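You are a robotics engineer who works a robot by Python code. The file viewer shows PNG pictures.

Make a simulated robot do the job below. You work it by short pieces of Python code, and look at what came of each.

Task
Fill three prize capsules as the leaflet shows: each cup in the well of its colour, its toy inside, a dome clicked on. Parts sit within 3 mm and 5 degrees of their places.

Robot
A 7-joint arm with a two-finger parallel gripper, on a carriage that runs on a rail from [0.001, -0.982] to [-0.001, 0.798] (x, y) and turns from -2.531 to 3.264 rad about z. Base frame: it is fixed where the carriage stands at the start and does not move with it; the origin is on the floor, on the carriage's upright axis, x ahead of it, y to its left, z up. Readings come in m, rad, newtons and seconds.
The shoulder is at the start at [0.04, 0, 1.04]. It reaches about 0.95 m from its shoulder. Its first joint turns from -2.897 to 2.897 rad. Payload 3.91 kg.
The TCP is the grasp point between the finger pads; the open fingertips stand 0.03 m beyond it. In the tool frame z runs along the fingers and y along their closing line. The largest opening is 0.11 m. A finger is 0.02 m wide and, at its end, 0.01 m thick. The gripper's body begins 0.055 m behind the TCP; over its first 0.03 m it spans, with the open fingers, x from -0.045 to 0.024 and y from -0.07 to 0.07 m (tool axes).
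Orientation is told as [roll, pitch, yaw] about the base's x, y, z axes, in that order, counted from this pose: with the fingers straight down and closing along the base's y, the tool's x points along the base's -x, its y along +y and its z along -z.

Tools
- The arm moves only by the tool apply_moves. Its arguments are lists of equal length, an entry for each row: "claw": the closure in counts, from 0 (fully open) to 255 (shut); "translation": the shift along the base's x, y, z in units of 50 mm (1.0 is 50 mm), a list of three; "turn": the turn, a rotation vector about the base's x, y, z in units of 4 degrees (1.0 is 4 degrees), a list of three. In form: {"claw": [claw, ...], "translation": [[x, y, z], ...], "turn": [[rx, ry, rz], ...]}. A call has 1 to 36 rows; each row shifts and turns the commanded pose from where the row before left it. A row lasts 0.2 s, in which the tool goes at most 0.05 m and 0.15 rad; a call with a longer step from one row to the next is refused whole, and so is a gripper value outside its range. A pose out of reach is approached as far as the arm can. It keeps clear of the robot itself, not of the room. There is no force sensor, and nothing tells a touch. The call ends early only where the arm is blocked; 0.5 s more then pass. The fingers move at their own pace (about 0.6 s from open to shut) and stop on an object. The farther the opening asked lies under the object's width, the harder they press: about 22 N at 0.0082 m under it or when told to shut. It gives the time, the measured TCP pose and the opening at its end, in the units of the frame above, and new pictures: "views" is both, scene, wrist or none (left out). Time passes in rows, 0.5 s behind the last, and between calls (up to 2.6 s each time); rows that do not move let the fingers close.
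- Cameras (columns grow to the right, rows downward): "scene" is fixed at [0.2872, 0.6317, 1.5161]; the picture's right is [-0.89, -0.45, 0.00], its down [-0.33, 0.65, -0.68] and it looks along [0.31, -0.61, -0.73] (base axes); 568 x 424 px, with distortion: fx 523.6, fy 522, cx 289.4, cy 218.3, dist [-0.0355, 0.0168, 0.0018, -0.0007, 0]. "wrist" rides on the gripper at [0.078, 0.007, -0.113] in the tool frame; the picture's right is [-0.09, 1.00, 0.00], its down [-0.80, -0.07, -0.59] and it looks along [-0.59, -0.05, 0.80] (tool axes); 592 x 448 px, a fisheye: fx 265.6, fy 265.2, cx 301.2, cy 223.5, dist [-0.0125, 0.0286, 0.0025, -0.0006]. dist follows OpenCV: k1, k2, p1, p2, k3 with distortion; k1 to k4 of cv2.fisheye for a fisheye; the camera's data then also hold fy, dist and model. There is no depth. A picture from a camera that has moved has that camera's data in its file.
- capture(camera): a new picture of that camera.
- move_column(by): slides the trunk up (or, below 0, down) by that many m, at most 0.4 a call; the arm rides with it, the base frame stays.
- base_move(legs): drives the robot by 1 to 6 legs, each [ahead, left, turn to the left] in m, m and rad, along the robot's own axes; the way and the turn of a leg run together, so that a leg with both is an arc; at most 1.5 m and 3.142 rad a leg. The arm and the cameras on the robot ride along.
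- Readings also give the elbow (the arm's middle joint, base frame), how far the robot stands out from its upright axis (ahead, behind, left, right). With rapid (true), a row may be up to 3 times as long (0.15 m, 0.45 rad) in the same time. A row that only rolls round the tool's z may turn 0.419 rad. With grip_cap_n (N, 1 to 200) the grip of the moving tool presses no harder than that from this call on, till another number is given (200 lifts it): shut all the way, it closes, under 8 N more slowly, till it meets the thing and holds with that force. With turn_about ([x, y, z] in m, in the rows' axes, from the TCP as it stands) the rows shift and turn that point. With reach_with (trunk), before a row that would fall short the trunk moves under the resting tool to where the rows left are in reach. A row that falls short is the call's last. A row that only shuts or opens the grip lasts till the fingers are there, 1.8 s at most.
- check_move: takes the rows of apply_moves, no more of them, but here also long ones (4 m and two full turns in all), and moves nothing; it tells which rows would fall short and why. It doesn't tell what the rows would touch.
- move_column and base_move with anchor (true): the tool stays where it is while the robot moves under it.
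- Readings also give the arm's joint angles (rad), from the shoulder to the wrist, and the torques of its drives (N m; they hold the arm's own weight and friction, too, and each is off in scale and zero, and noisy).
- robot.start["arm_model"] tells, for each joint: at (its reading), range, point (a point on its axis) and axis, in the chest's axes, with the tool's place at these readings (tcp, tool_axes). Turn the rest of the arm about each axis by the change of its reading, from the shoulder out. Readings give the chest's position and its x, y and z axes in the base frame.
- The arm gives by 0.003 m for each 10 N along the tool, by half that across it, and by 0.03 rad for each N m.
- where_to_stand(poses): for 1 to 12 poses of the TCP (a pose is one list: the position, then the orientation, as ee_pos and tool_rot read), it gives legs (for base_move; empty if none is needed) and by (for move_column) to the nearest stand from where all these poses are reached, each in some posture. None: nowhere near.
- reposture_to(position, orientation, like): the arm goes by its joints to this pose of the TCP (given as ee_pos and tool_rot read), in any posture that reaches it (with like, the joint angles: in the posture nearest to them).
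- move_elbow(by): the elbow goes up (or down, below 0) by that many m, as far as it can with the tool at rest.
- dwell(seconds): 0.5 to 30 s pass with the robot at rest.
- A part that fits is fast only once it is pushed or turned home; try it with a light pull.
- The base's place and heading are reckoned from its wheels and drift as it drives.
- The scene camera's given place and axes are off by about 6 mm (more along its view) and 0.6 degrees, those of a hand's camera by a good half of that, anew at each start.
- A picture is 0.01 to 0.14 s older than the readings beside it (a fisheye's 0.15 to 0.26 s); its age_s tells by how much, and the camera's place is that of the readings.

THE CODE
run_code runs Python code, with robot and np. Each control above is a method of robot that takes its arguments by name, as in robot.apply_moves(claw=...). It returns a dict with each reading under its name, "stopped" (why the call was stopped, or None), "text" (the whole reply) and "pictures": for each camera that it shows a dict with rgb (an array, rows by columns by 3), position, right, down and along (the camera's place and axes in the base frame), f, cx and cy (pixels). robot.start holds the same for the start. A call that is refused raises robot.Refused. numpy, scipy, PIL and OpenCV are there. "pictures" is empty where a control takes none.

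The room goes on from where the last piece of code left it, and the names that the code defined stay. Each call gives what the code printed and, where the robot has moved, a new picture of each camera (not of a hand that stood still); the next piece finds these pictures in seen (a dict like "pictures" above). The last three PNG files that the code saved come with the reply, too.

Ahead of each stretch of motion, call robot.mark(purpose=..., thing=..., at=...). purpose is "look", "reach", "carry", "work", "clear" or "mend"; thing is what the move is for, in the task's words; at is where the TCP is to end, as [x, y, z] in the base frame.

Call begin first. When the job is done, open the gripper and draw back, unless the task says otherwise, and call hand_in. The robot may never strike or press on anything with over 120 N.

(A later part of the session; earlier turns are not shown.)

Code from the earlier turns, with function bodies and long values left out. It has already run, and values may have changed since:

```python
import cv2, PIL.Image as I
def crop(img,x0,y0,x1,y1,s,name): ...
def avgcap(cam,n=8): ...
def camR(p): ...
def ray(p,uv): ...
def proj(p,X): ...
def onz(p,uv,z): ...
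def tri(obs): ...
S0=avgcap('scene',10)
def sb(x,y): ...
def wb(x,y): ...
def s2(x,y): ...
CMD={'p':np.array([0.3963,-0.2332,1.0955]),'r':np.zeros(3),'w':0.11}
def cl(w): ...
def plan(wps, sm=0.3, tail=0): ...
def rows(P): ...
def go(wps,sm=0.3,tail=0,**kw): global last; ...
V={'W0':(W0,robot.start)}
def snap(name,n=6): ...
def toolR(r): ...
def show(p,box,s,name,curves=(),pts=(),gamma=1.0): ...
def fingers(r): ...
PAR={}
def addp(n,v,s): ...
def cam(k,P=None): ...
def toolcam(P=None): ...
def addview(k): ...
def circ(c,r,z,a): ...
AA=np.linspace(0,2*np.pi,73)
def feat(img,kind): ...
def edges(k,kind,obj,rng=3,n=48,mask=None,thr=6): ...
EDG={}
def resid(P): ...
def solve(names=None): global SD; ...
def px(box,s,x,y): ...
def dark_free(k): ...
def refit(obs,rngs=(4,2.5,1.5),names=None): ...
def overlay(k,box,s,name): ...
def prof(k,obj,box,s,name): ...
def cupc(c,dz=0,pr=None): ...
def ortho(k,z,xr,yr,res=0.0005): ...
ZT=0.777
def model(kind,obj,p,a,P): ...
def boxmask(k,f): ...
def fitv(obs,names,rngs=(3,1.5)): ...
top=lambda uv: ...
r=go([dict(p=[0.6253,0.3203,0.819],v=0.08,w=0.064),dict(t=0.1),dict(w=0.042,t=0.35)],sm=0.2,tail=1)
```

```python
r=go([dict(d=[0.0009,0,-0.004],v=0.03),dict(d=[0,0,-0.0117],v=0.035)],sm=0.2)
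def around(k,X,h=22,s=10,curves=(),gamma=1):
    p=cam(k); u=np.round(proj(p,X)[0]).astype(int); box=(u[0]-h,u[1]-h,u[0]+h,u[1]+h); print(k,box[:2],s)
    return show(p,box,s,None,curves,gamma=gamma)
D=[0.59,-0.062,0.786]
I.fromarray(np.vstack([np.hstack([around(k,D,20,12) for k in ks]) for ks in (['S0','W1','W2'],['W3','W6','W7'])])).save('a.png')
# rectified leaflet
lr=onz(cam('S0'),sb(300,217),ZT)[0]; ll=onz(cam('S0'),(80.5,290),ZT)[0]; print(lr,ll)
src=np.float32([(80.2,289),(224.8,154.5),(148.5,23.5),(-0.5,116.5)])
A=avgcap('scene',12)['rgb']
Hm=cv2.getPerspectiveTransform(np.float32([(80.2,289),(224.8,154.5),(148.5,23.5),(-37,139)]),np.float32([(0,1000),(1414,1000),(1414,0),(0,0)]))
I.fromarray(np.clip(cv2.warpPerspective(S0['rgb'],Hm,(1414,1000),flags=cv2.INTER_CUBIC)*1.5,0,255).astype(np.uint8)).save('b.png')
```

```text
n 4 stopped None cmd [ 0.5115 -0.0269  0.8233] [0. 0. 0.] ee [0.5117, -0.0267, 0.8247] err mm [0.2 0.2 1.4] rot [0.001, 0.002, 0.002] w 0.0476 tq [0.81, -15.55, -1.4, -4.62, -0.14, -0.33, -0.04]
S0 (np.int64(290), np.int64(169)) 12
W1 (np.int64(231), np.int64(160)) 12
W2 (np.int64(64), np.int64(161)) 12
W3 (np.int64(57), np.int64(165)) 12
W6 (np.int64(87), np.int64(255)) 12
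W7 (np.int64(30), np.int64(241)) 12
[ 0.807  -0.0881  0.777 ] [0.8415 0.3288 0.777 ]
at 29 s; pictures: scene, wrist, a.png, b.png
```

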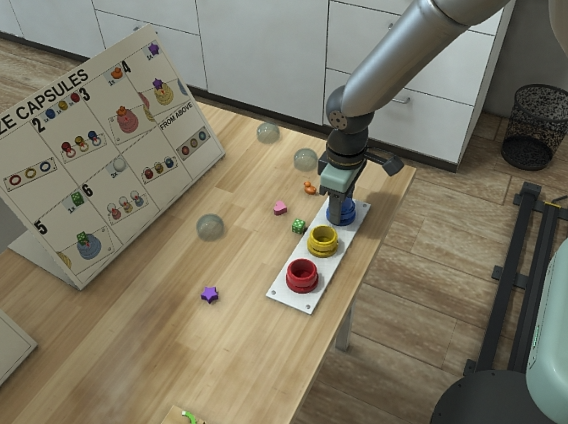

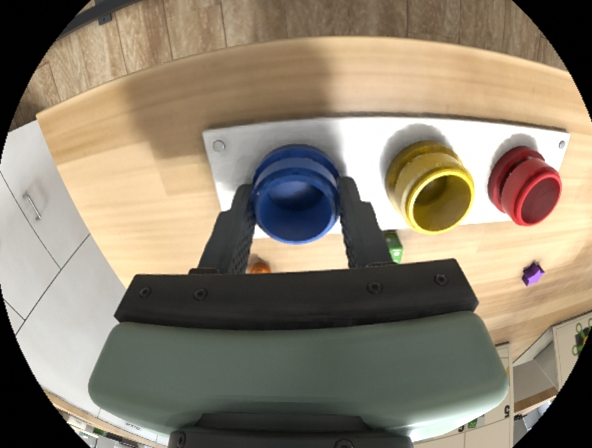

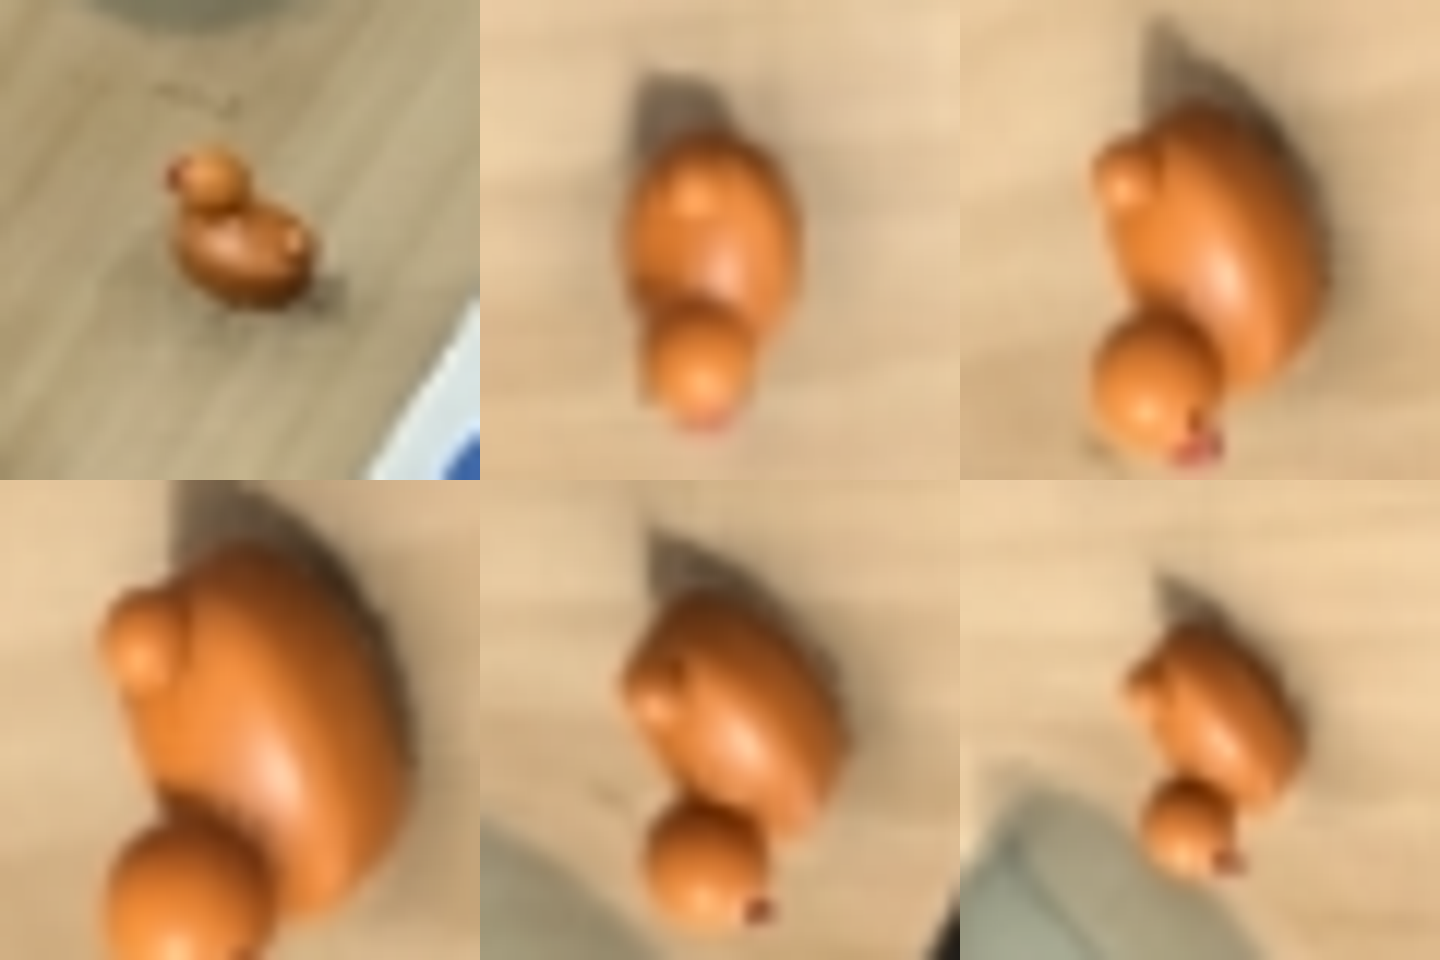

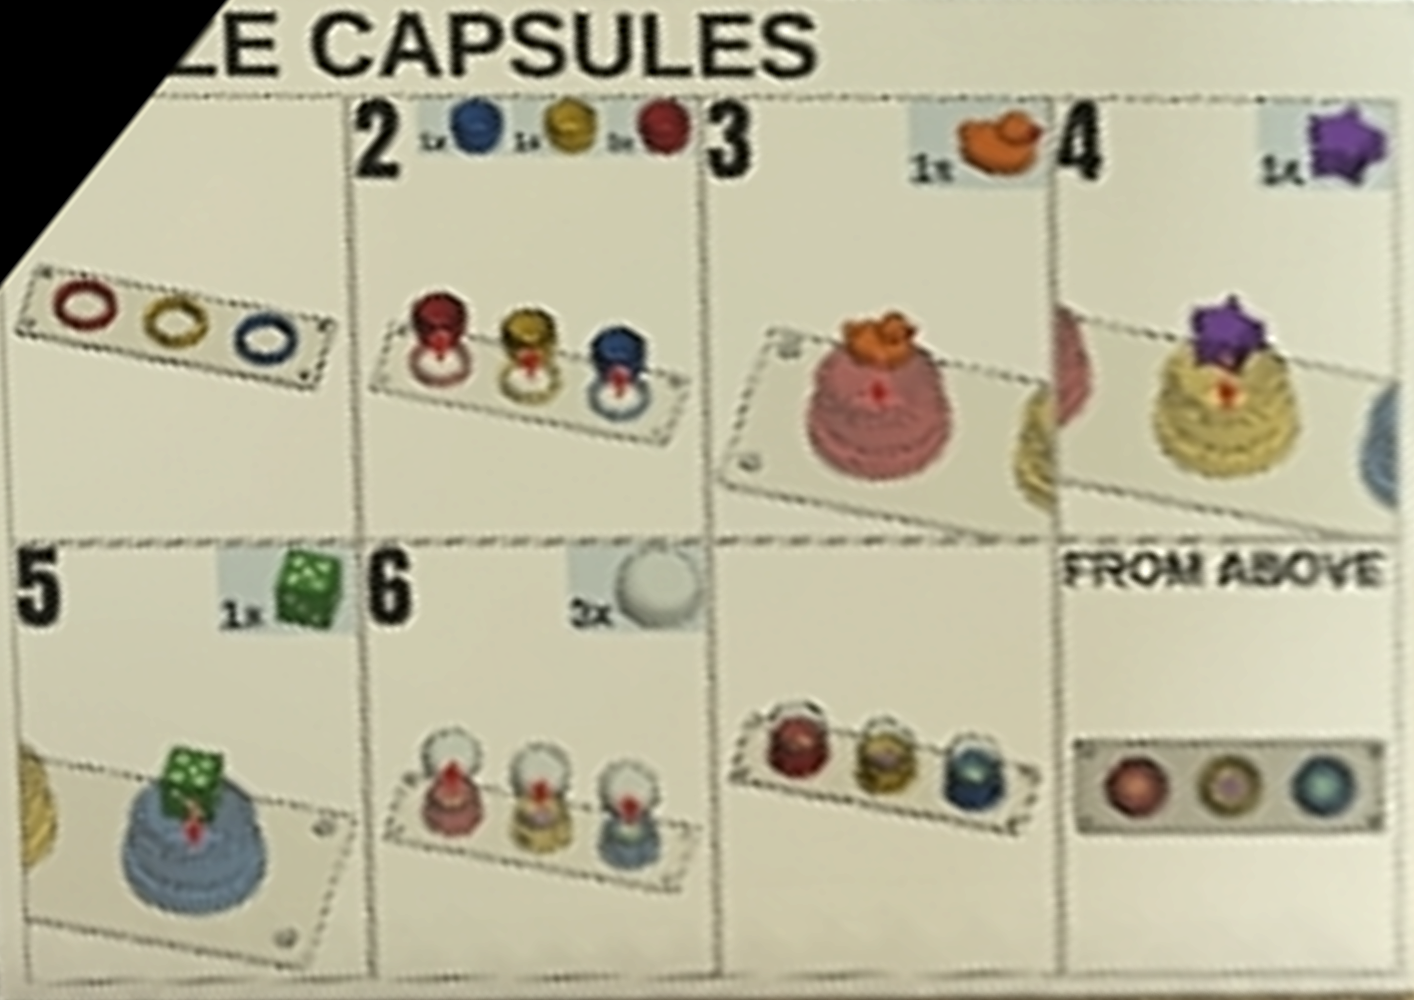

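```python
bx={'S0':((290,169),0,0),'W1':((231,160),480,0),'W2':((64,161),960,0),'W3':((57,165),0,480),'W6':((87,255),480,480),'W7':((30,241),960,480)}
def T(obs,bx=bx,s=12):
    return tri([(cam(k),px(bx[k][0],s,x-bx[k][1],y-bx[k][2])) for k,(x,y) in obs.items()])
print('head',T({'S0':(214,180),'W1':(697,362),'W2':(1156,377),'W3':(191,895),'W6':(707,862),'W7':(1188,828)}))
print('beak',T({'S0':(176,175),'W1':(705,424),'W2':(1197,450),'W6':(758,912),'W7':(1226,862)}))
print('tail',T({'S0':(294,238),'W1':(695,188),'W2':(1125,175),'W3':(143,640),'W6':(653,692),'W7':(1148,688)}))
print('body',T({'S0':(246,253),'W1':(712,242),'W2':(1218,250),'W3':(268,730),'W6':(742,715),'W7':(1227,715)}))
for k,w in [('W1',112/12),('W3',166/12),('W1',178/12)]:
    print(k,w/265.6*np.linalg.norm(cam(k)['position']-D))
def orth(k,c,z,h=0.025,res=0.0001):
    return ortho(k,z,(c[0]+h,c[0]-h+1e-9),(c[1]+h,c[1]-h+1e-9),-res)
def grid(im,step=100):
    im=im.copy(); im[::step,::3]=(0,255,255); im[::3,::step]=(0,255,255); return im
st=(0.638,0.239); di=(0.570,0.036)
I.fromarray(np.vstack([np.hstack([grid(orth(k,st,0.7875)) for k in ['S0','W3','W9']]),np.hstack([grid(orth(k,di,0.7935)) for k in ['S0','W3','W6']])])).save('a.png')
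```

```text
head (array([ 0.5982, -0.0657,  0.7943]), [array([0.1 , 0.18]), array([-0.03, -0.45]), array([0.11, 0.22]), array([0.03, 1.  ]), array([-0.1 , -0.01]), array([-0.06, -0.02])])
beak (array([ 0.6061, -0.0664,  0.7929]), [array([-0.16, -0.29]), array([ 0.16, -0.64]), array([0.36, 0.01]), array([-0.49, -0.33]), array([0.14, 0.37])])
tail (array([ 0.582 , -0.0641,  0.7889]), [array([0.38, 0.3 ]), array([-0.23,  0.07]), array([0.25, 0.22]), array([0.63, 0.15]), array([ 0.03, -0.2 ]), array([-0.31,  0.58])])
body (array([ 0.5923, -0.0652,  0.7815]), [array([-0.18, -0.22]), array([0.01, 0.37]), array([ 0.21, -0.56]), array([ 0.53, -0.33]), array([-0.07, -0.32]), array([-0.38,  0.15])])
W1 0.011494422382875317
W3 0.012046604216960749
W1 0.0182679212870697
at 29 s; pictures: a.png
```

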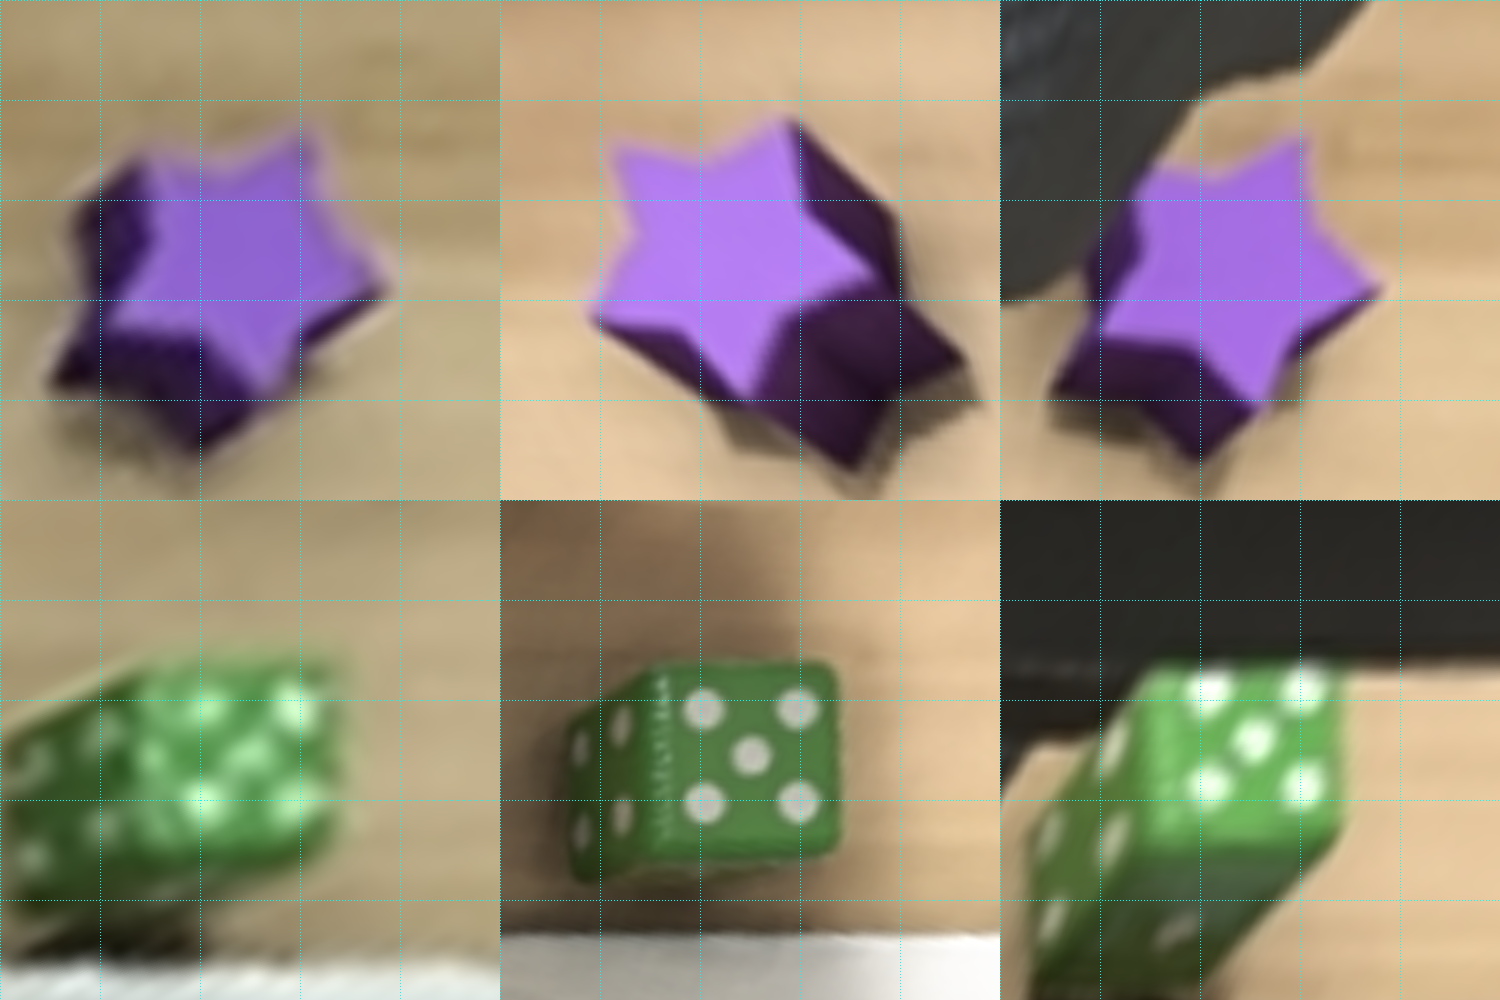

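```python
robot.mark(purpose='clear',thing='blue cup',at=[0.5112,-0.0269,0.8245])
go([dict(d=[-0.0003,0,0.0012],w=0.066,t=0.3)],sm=0.1)
robot.mark(purpose='reach',thing='duck',at=[0.5975,-0.0657,0.820])
go([dict(p=[0.5112,-0.0269,0.868],v=0.13),dict(p=[0.59,-0.062,0.866],w=0.04,yaw=-5.5,v=0.16),dict(p=[0.5975,-0.0657,0.843],w=0.034,v=0.08)])
snap('W11'); addview('W11')
addp('inB',[0.5105,-0.027,0.816],1)
fitv([('W11','ch','inB'),('W11','ch','inY'),('SW11','ch','inY'),('SW11','ch','inB')],['inB','dW11'])
print(PAR['inB'],PAR['dW11'])
def sph(k,c,r):
    d=np.array(c)-cam(k)['position']; d/=np.linalg.norm(d); u=np.cross(d,[0,1,0.01]); u/=np.linalg.norm(u); v=np.cross(d,u)
    return np.array(c)+r*(np.cos(AA)[:,None]*u+np.sin(AA)[:,None]*v)
show(cam('W11'),(240,120,360,250),8,'a.png',[sph('W11',[0.5982,-0.0657,0.7943],0.0059)]);
```

```text
n 2 stopped None cmd [ 0.5112 -0.0269  0.8245] [0. 0. 0.] ee [0.512, -0.0269, 0.8243] err mm [ 0.8  0.  -0.2] rot [0.001, 0.004, 0.002] w 0.0659 tq [-0.31, -18.92, -0.93, -4.38, -0.01, 0.06, 0.01]
n 8 stopped None cmd [ 0.5975 -0.0657  0.843 ] [ 0.   0.  -5.5] ee [0.5986, -0.0661, 0.8432] err mm [ 1.1 -0.4  0.2] rot [0.0, 0.001, -0.1] w 0.0341 tq [0.22, -22.15, -1.08, -5.12, 0.16, -0.07, -0.04]
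[ 0.5104 -0.0263  0.8156] [-0.0008  0.0001  0.0003  0.0003  0.0017  0.0013]
at 33 s; pictures: scene, wrist, a.png
```

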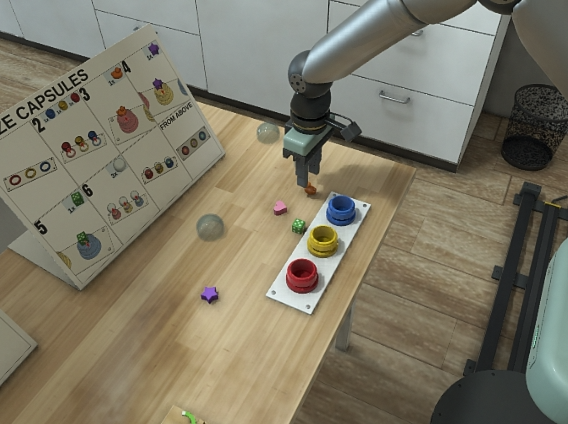

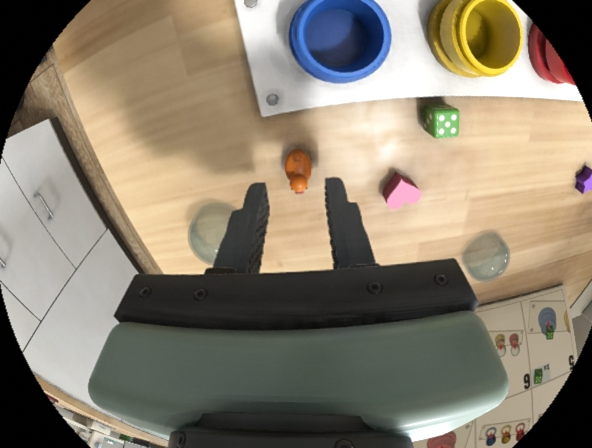

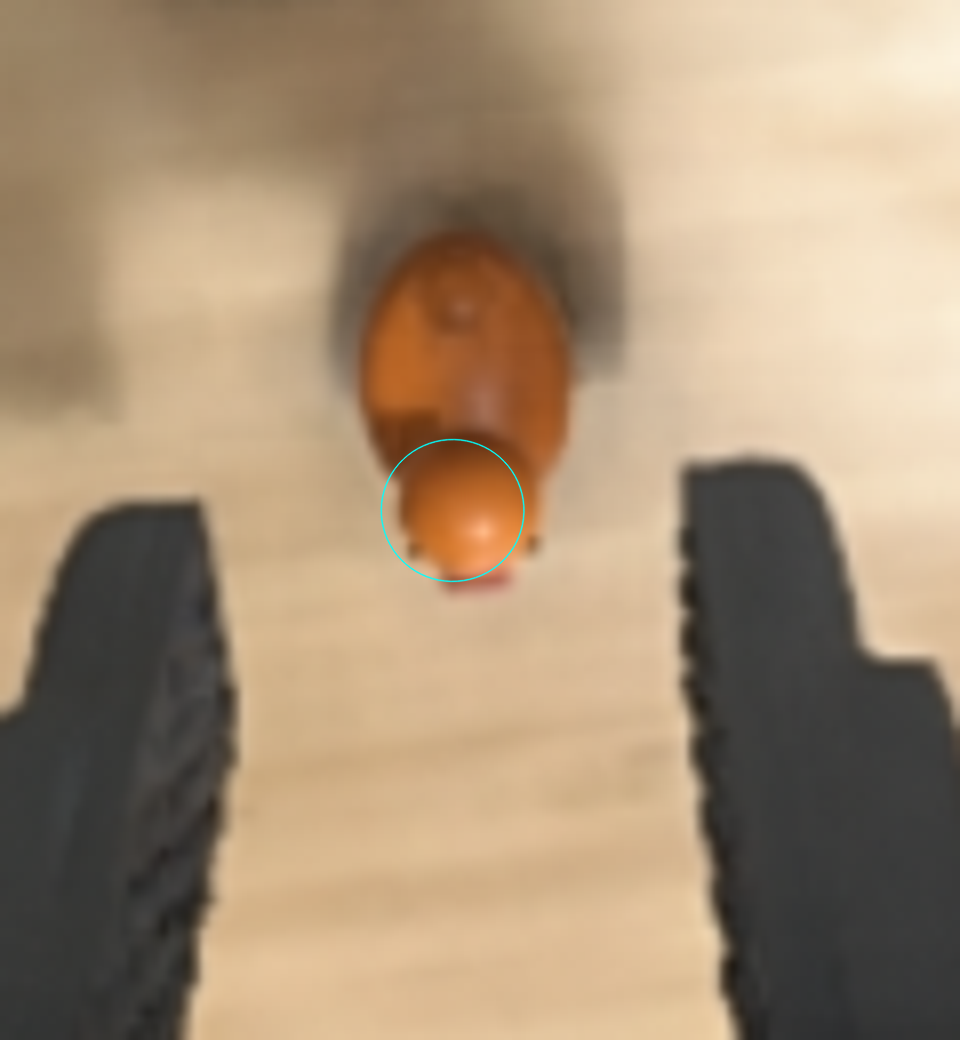

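```python
def truetcp(k):
    p=cam(k); tc=toolcam(); Rt=camR(p).T@camR(tc); return p['position']-Rt@tc['position'],Rt
for k in ['W5','W8','W10','W11']: print(k,truetcp(k)[0],V[k][1]['ee_pos'])
hd=onz(cam('W11'),px((240,120),8,469,508),0.7943)[0]; t,_=truetcp('W11'); d=hd-t; print(hd,d)
tg=CMD['p']+[d[0]-0.0005,d[1],0]; tg[2]=0.8198
r=go([dict(p=tg,v=0.06,w=0.024),dict(t=0.15),dict(w=0.006,t=0.5)],sm=0.2,tail=1)
snap('W12',4); addview('W12')
a=show(cam('W12'),(250,130,350,240),8,None,gamma=0.8); b=around('SW12',[0.595,-0.065,0.79],22,20)
I.fromarray(np.hstack([a,b])).save('a.png')
```

```text
W5 [0.5097 0.144  0.8397] [0.5104, 0.145, 0.8395]
W8 [0.5097 0.0585 0.8394] [0.5095, 0.0581, 0.8404]
W10 [ 0.5096 -0.0269  0.8387] [0.5103, -0.0267, 0.8388]
W11 [ 0.5964 -0.0651  0.8418] [0.5986, -0.0661, 0.8432]
[ 0.5983 -0.0643  0.7943] [ 0.0018  0.0008 -0.0475]
n 8 stopped None cmd [ 0.5988 -0.0649  0.8198] [ 0.   0.  -5.5] ee [0.5991, -0.0639, 0.82] err mm [0.3 1.  0.2] rot [0.0, 0.001, -0.1] w 0.0154 tq [-0.14, -22.07, -1.11, -5.04, 0.06, -0.02, -0.07]
SW12 (np.int64(287), np.int64(164)) 20
at 35 s; pictures: scene, wrist, a.png
```

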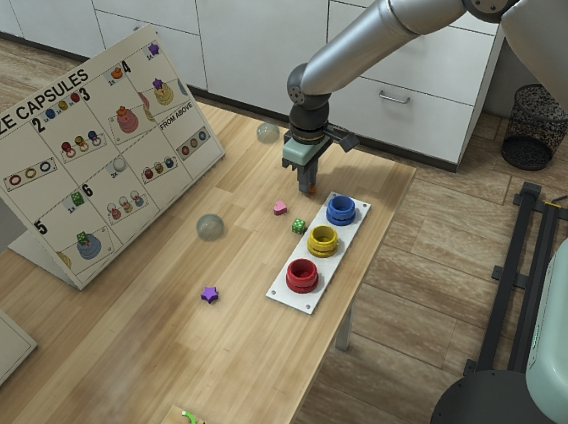

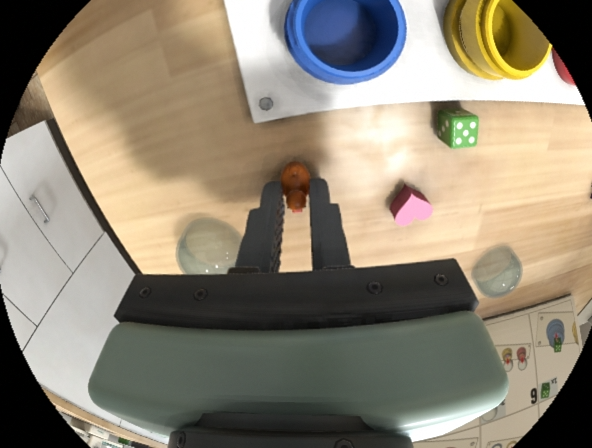

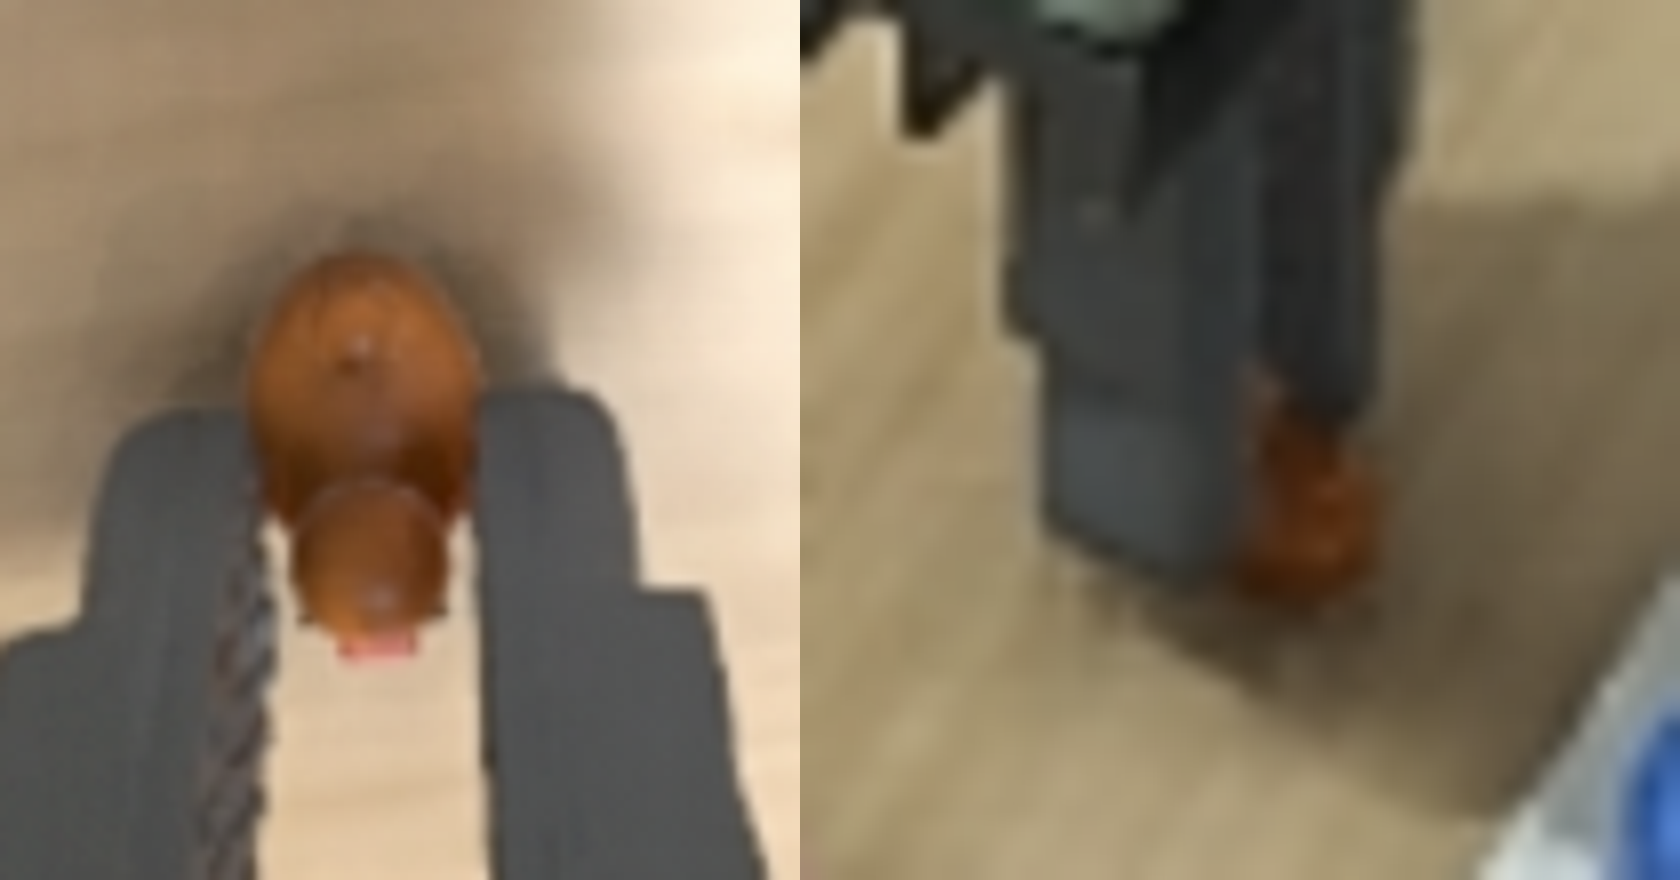

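```python
robot.mark(purpose='carry',thing='duck',at=[0.5106,0.138,0.848])
r=go([dict(d=[0,0,0.014],v=0.04)],sm=0.2)
snap('W13',4); addview('W13')
a=show(cam('W13'),(250,130,350,240),8,None,gamma=0.8); b=around('SW13',[0.595,-0.065,0.79],22,20)
I.fromarray(np.hstack([a,b])).save('a.png')
```

```text
n 3 stopped None cmd [ 0.5988 -0.0649  0.8338] [ 0.   0.  -5.5] ee [0.5988, -0.0654, 0.8342] err mm [-0.  -0.5  0.4] rot [0.0, 0.003, -0.1] w 0.0154 tq [-0.68, -21.54, -0.92, -5.61, 0.01, 0.06, -0.03]
SW13 (np.int64(287), np.int64(164)) 20
at 36 s; pictures: scene, wrist, a.png
```

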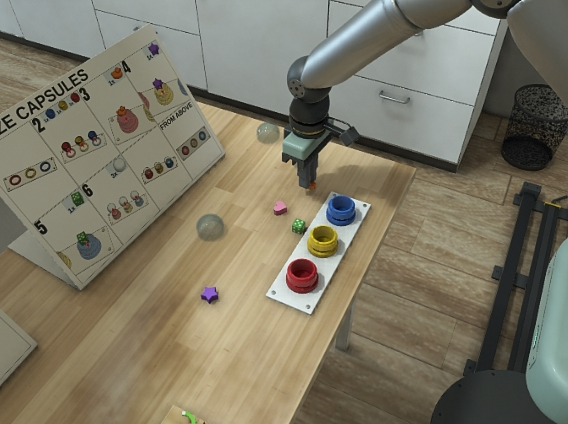

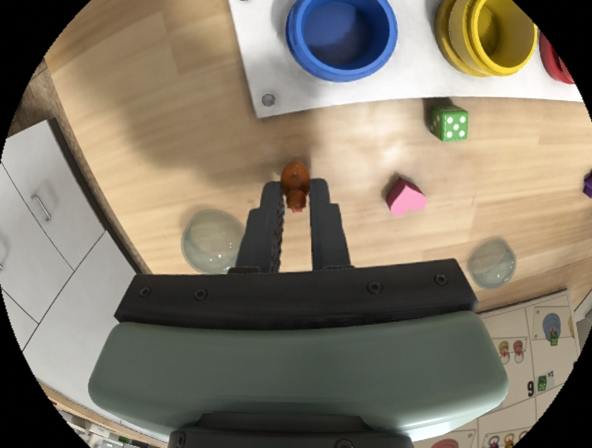

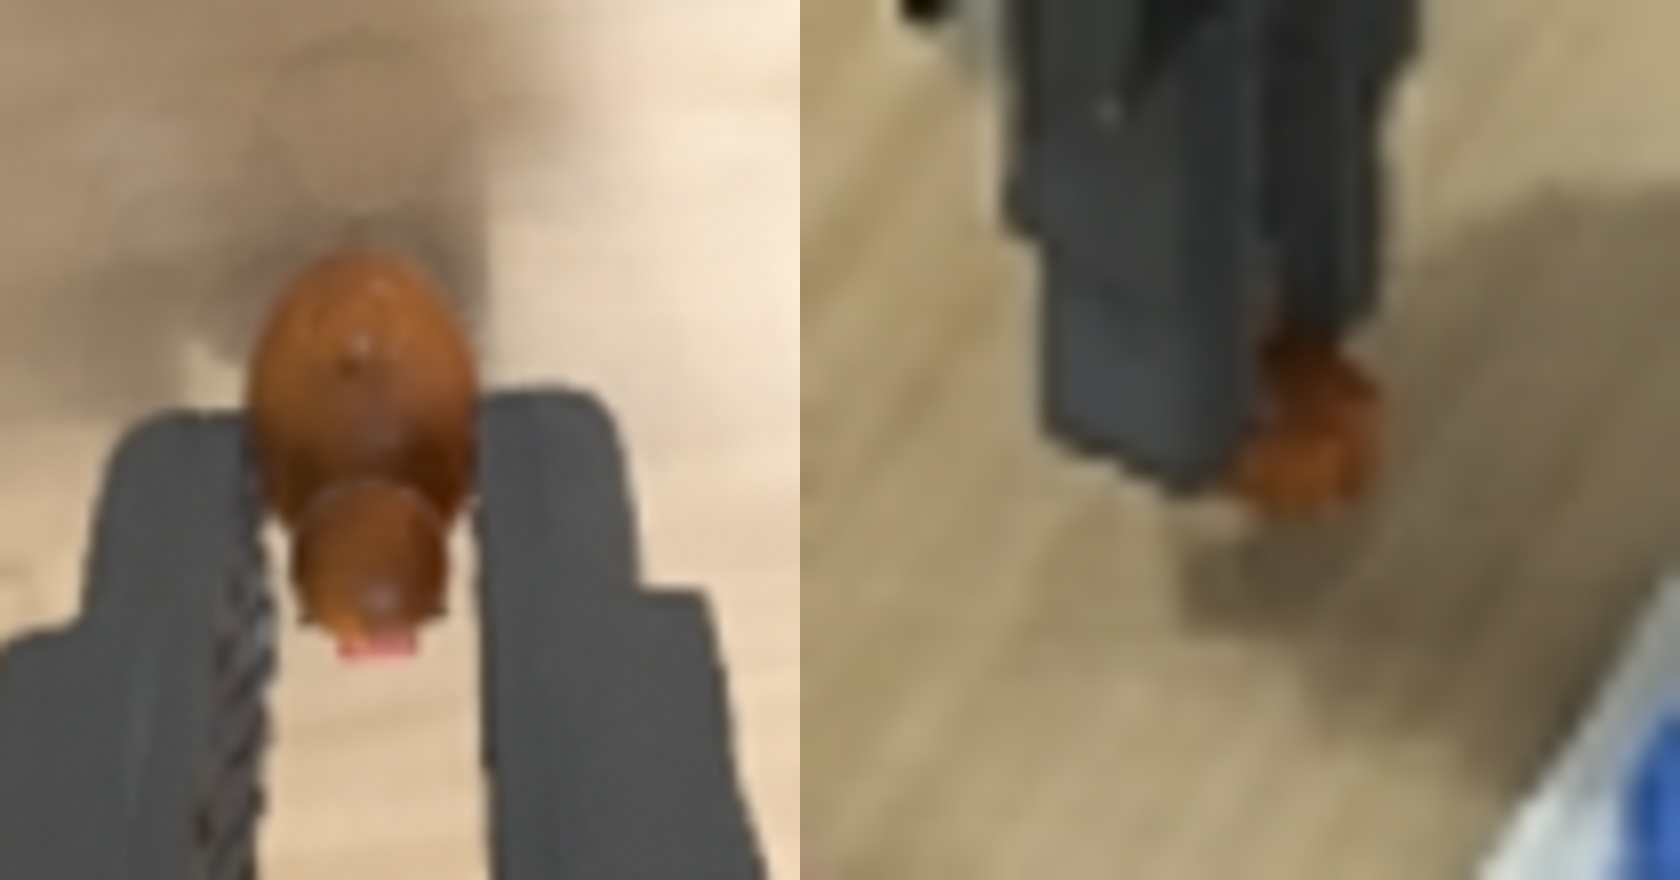

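```python
r=go([dict(p=[0.595,-0.055,0.872],yaw=-18,v=0.11),dict(p=[0.515,0.130,0.872],yaw=-84),dict(p=[0.5112,0.1388,0.863],yaw=-90,v=0.06)])
snap('W14'); addview('W14')
fitv([('W14','ch','inR',lambda uv:abs(uv[0]-297)>0),('SW14','ch','inB')],['dW14'])
t,Rt=truetcp('W14'); print(t,PAR['dW14'],Rt)
p=cam('W14')
a=show(p,(240,110,360,240),7,None,[model('ch','inR',p,AA,PAR)],[e[1:3] for e in EDG[('W14','ch','inR')]],gamma=0.8); b=around('SW14',[0.51,0.144,0.82],35,13)
I.fromarray(np.hstack([a,b])).save('a.png')
```

```text
n 14 stopped None cmd [0.5112 0.1388 0.863 ] [  0.   0. -90.] ee [0.5108, 0.1389, 0.8622] err mm [-0.4  0.1 -0.8] rot [-0.001, 0.002, -1.572] w 0.0154 tq [-0.36, -18.6, -2.58, -5.3, 0.05, 0.04, 0.02]
[0.5124 0.1398 0.862 ] [-0.0002  0.0009 -0.0001  0.0022  0.0004 -0.0003] [[ 0.0008  1.     -0.0016]
 [ 1.     -0.0008  0.0034]
 [ 0.0034 -0.0016 -1.    ]]
SW14 (np.int64(267), np.int64(231)) 13
at 39 s; pictures: scene, wrist, a.png
```

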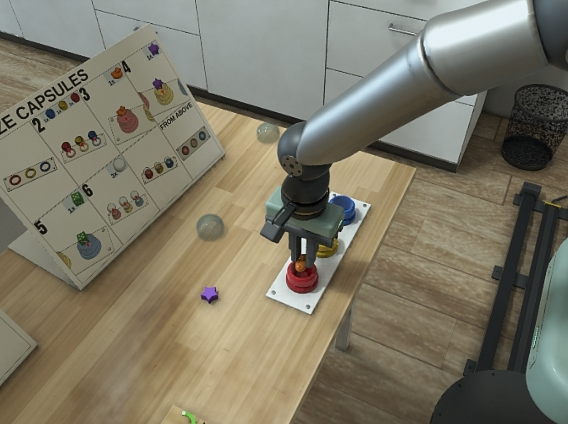

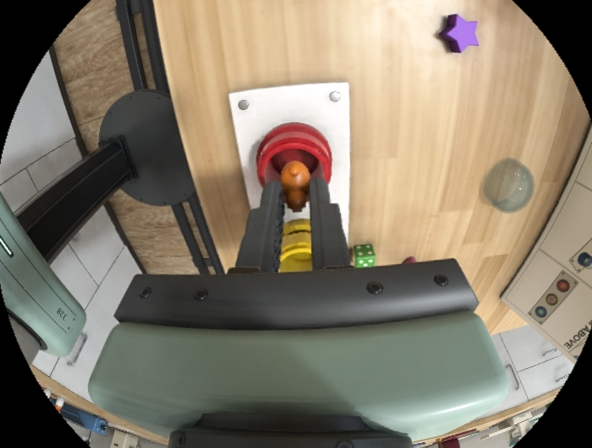

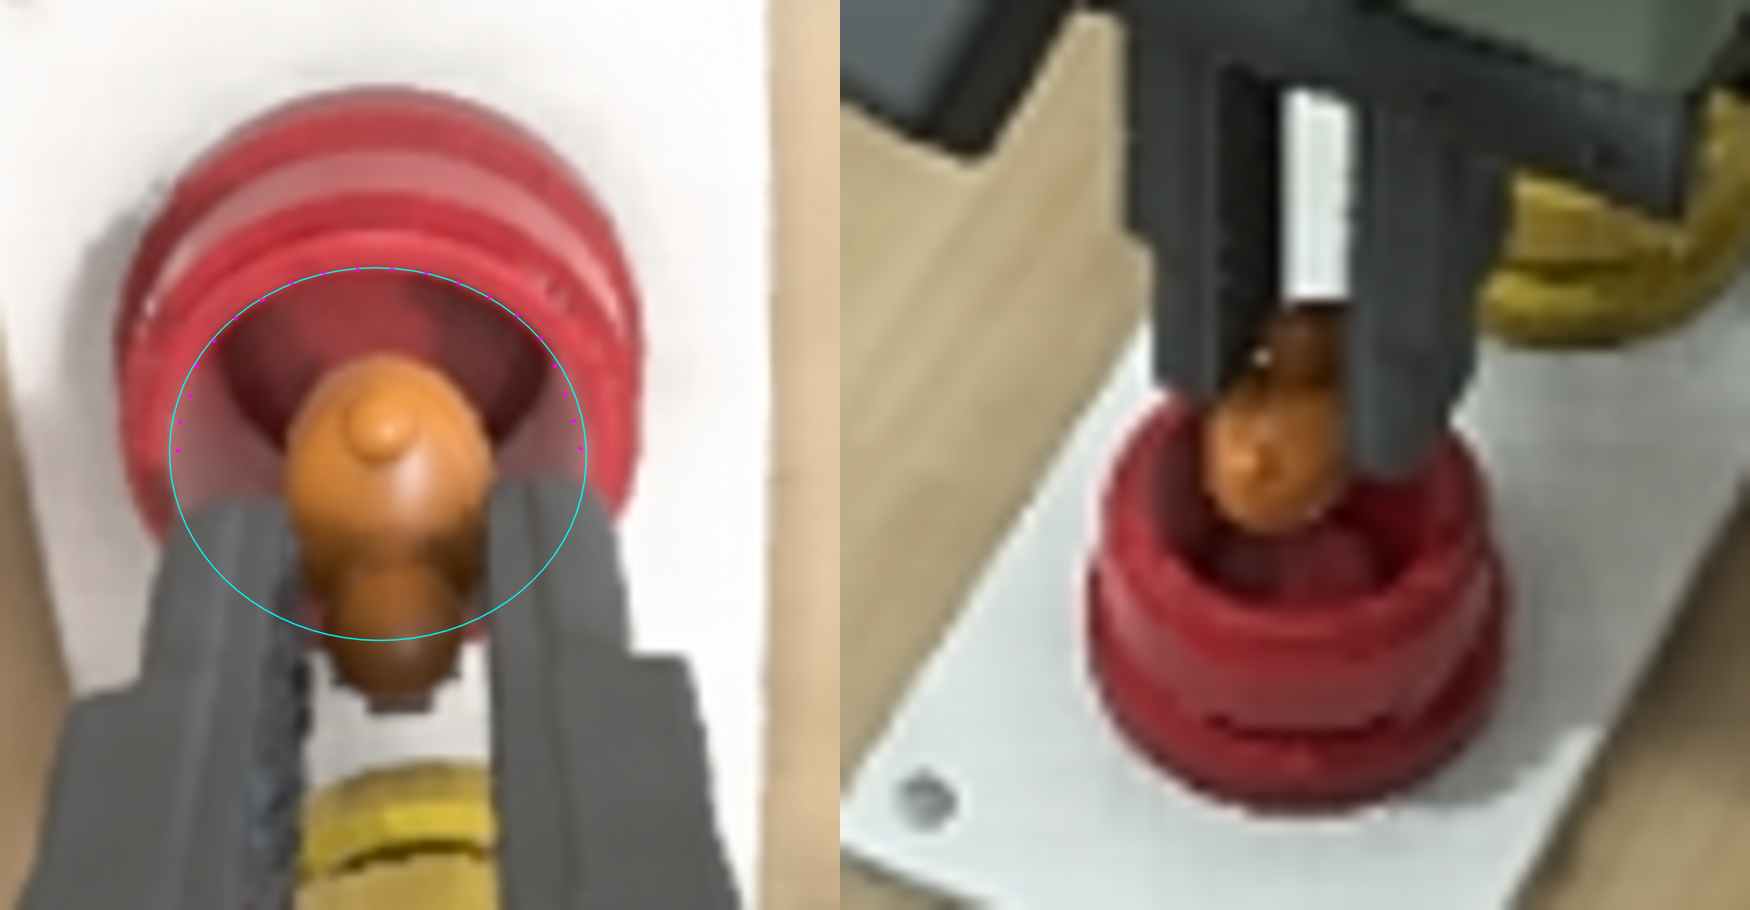

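```python
r=go([dict(d=[-0.0015,-0.0008,-0.005],v=0.04),dict(d=[0,0,-0.0095],v=0.04),dict(t=0.35),dict(w=0.014,t=0.2),dict(w=0.026,t=0.4)],sm=0.2)
snap('W15'); addview('W15')
p=cam('W15')
a=show(p,(240,110,360,240),7,None,gamma=0.7); b=around('SW15',[0.51,0.144,0.82],35,13)
I.fromarray(np.hstack([a,b])).save('a.png')
```

```text
n 8 stopped None cmd [0.5097 0.138  0.8485] [  0.   0. -90.] ee [0.5102, 0.138, 0.8492] err mm [0.5 0.  0.7] rot [0.0, 0.002, -1.572] w 0.026 tq [-0.02, -18.48, -2.98, -4.85, 0.14, -0.03, 0.01]
SW15 (np.int64(267), np.int64(231)) 13
at 41 s; pictures: scene, wrist, a.png
```

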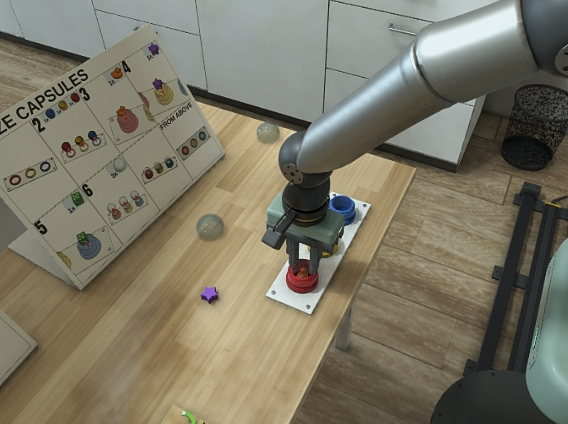

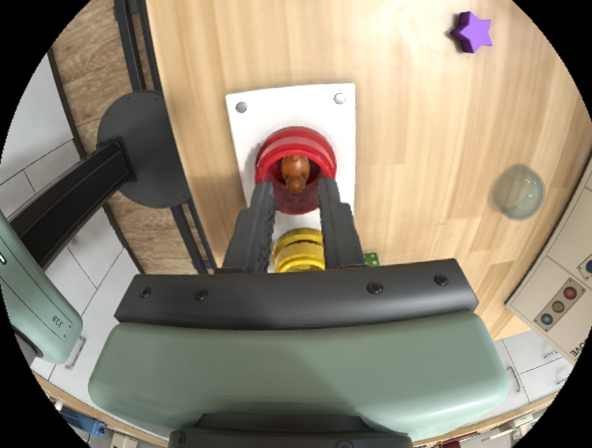

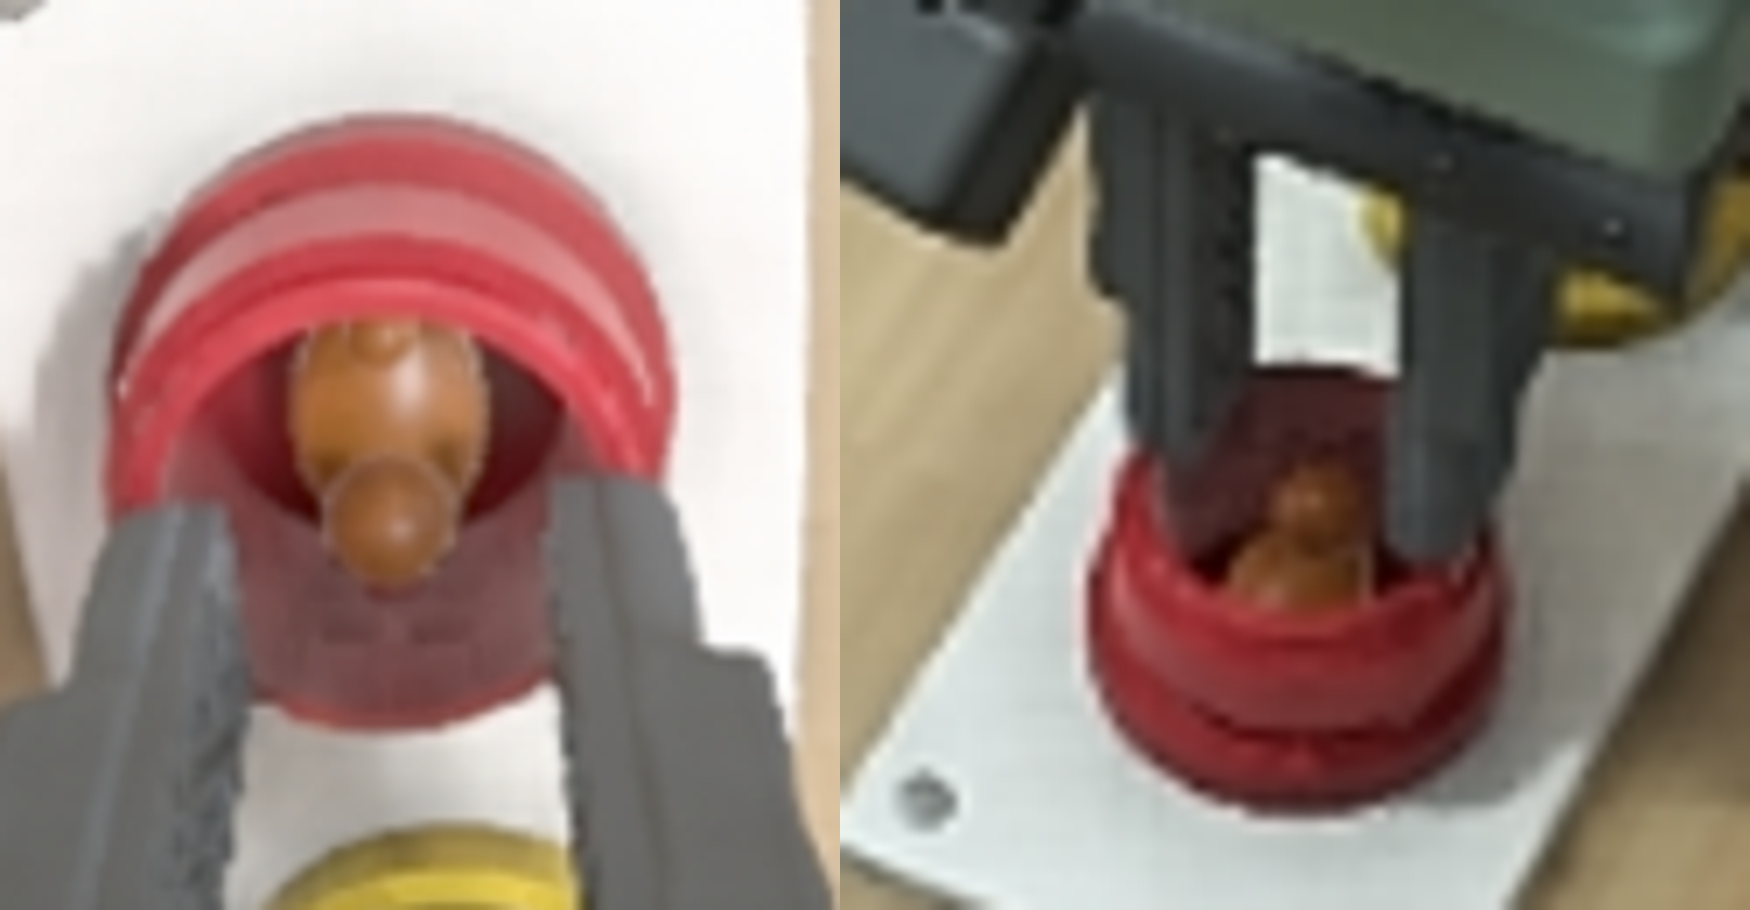

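```python
robot.mark(purpose='reach',thing='star',at=[0.6365,0.239,0.8125])
go([dict(d=[0,0,0.016],v=0.08),dict(p=[0.632,0.235,0.858],yaw=-14,w=0.046),dict(p=[0.6367,0.2390,0.835],yaw=-9.8,v=0.08)])
snap('W16'); addview('W16')
fitv([('W16','ch','inR')],['dW16']); print(PAR['dW16'],truetcp('W16')[0])
I.fromarray(np.hstack([grid(orth(k,st,0.7873)) for k in ['W9','W14','W16']])).save('a.png')
```

```text
n 14 stopped None cmd [0.6367 0.239  0.835 ] [ 0.   0.  -9.8] ee [0.6377, 0.239, 0.8343] err mm [ 1.   0.  -0.7] rot [-0.002, -0.001, -0.171] w 0.0462 tq [-0.07, -24.58, -1.21, -6.53, 0.05, 0.05, 0.05]
[ 0.0001  0.0004 -0.0002  0.0013 -0.0007 -0.0001] [0.6365 0.2386 0.8335]
at 44 s; pictures: scene, wrist, a.png
```

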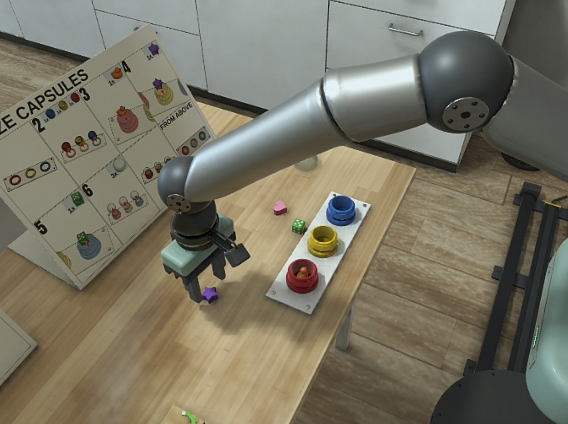

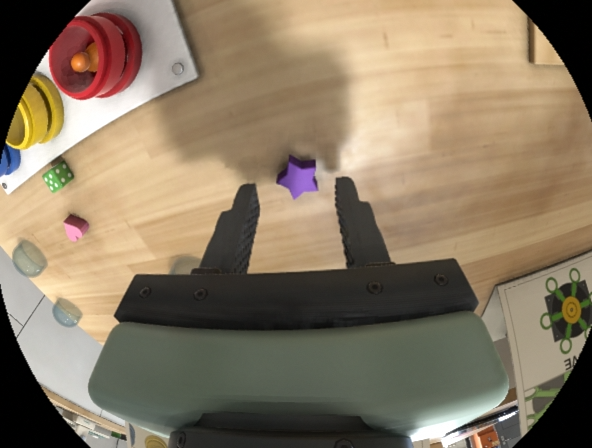

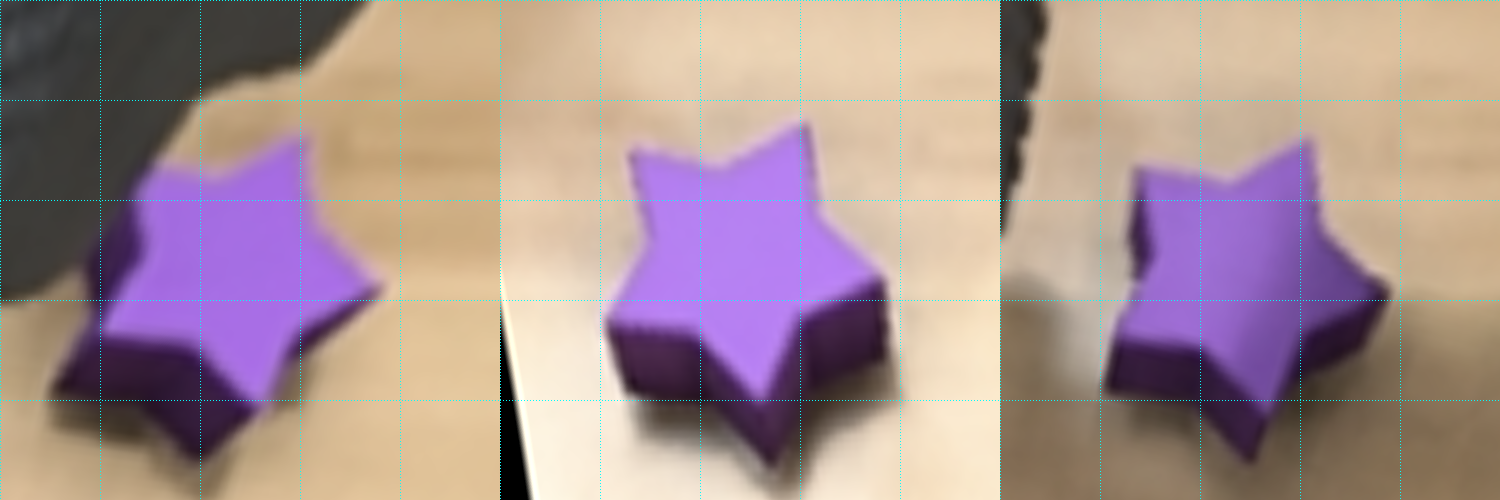

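```python
r=go([dict(p=[0.6360,0.2386,0.8128],yaw=-8.5,v=0.06,w=0.038),dict(t=0.15),dict(w=0.021,t=0.45)],sm=0.2,tail=1)
snap('W17',3); addview('W17')
ims=[show(cam('W17'),(250,130,350,240),7,None,gamma=0.8)]
if 0.0235<r['gripper_width']<0.030:
    robot.mark(purpose='carry',thing='star',at=[0.5107,0.057,0.8485])
    go([dict(d=[0,0,0.02],v=0.08),dict(p=[0.60,0.185,0.866],yaw=-6),dict(p=[0.515,0.064,0.866],yaw=0),dict(p=[0.5107,0.0571,0.859],v=0.06)])
    snap('W18'); addview('W18')
    fitv([('W18','ch','inR'),('W18','ch','inB'),('W18','ch','inY',lambda uv:uv[1]<178)],['dW18']); print(PAR['dW18'],truetcp('W18')[0])
    ims.append(show(cam('W18'),(250,130,350,240),7,None,[model('ch','inY',None,AA,PAR)],gamma=0.8))
I.fromarray(np.hstack(ims)).save('a.png')
```

```text
n 7 stopped None cmd [0.636  0.2386 0.8128] [ 0.   0.  -8.5] ee [0.6362, 0.2395, 0.8128] err mm [0.2 0.9 0. ] rot [0.002, 0.006, -0.147] w 0.0272 tq [0.17, -25.49, -0.97, -6.44, 0.07, -0.01, 0.0]
n 10 stopped None cmd [0.5107 0.0571 0.859 ] [0. 0. 0.] ee [0.5116, 0.0566, 0.8586] err mm [ 0.9 -0.5 -0.4] rot [0.001, 0.006, -0.002] w 0.0272 tq [-0.21, -17.77, -0.67, -5.25, 0.02, 0.08, 0.05]
[ 0.0003  0.0006  0.0006  0.002  -0.0015 -0.0002] [0.5112 0.0581 0.8585]
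at 48 s; pictures: scene, wrist, a.png
```

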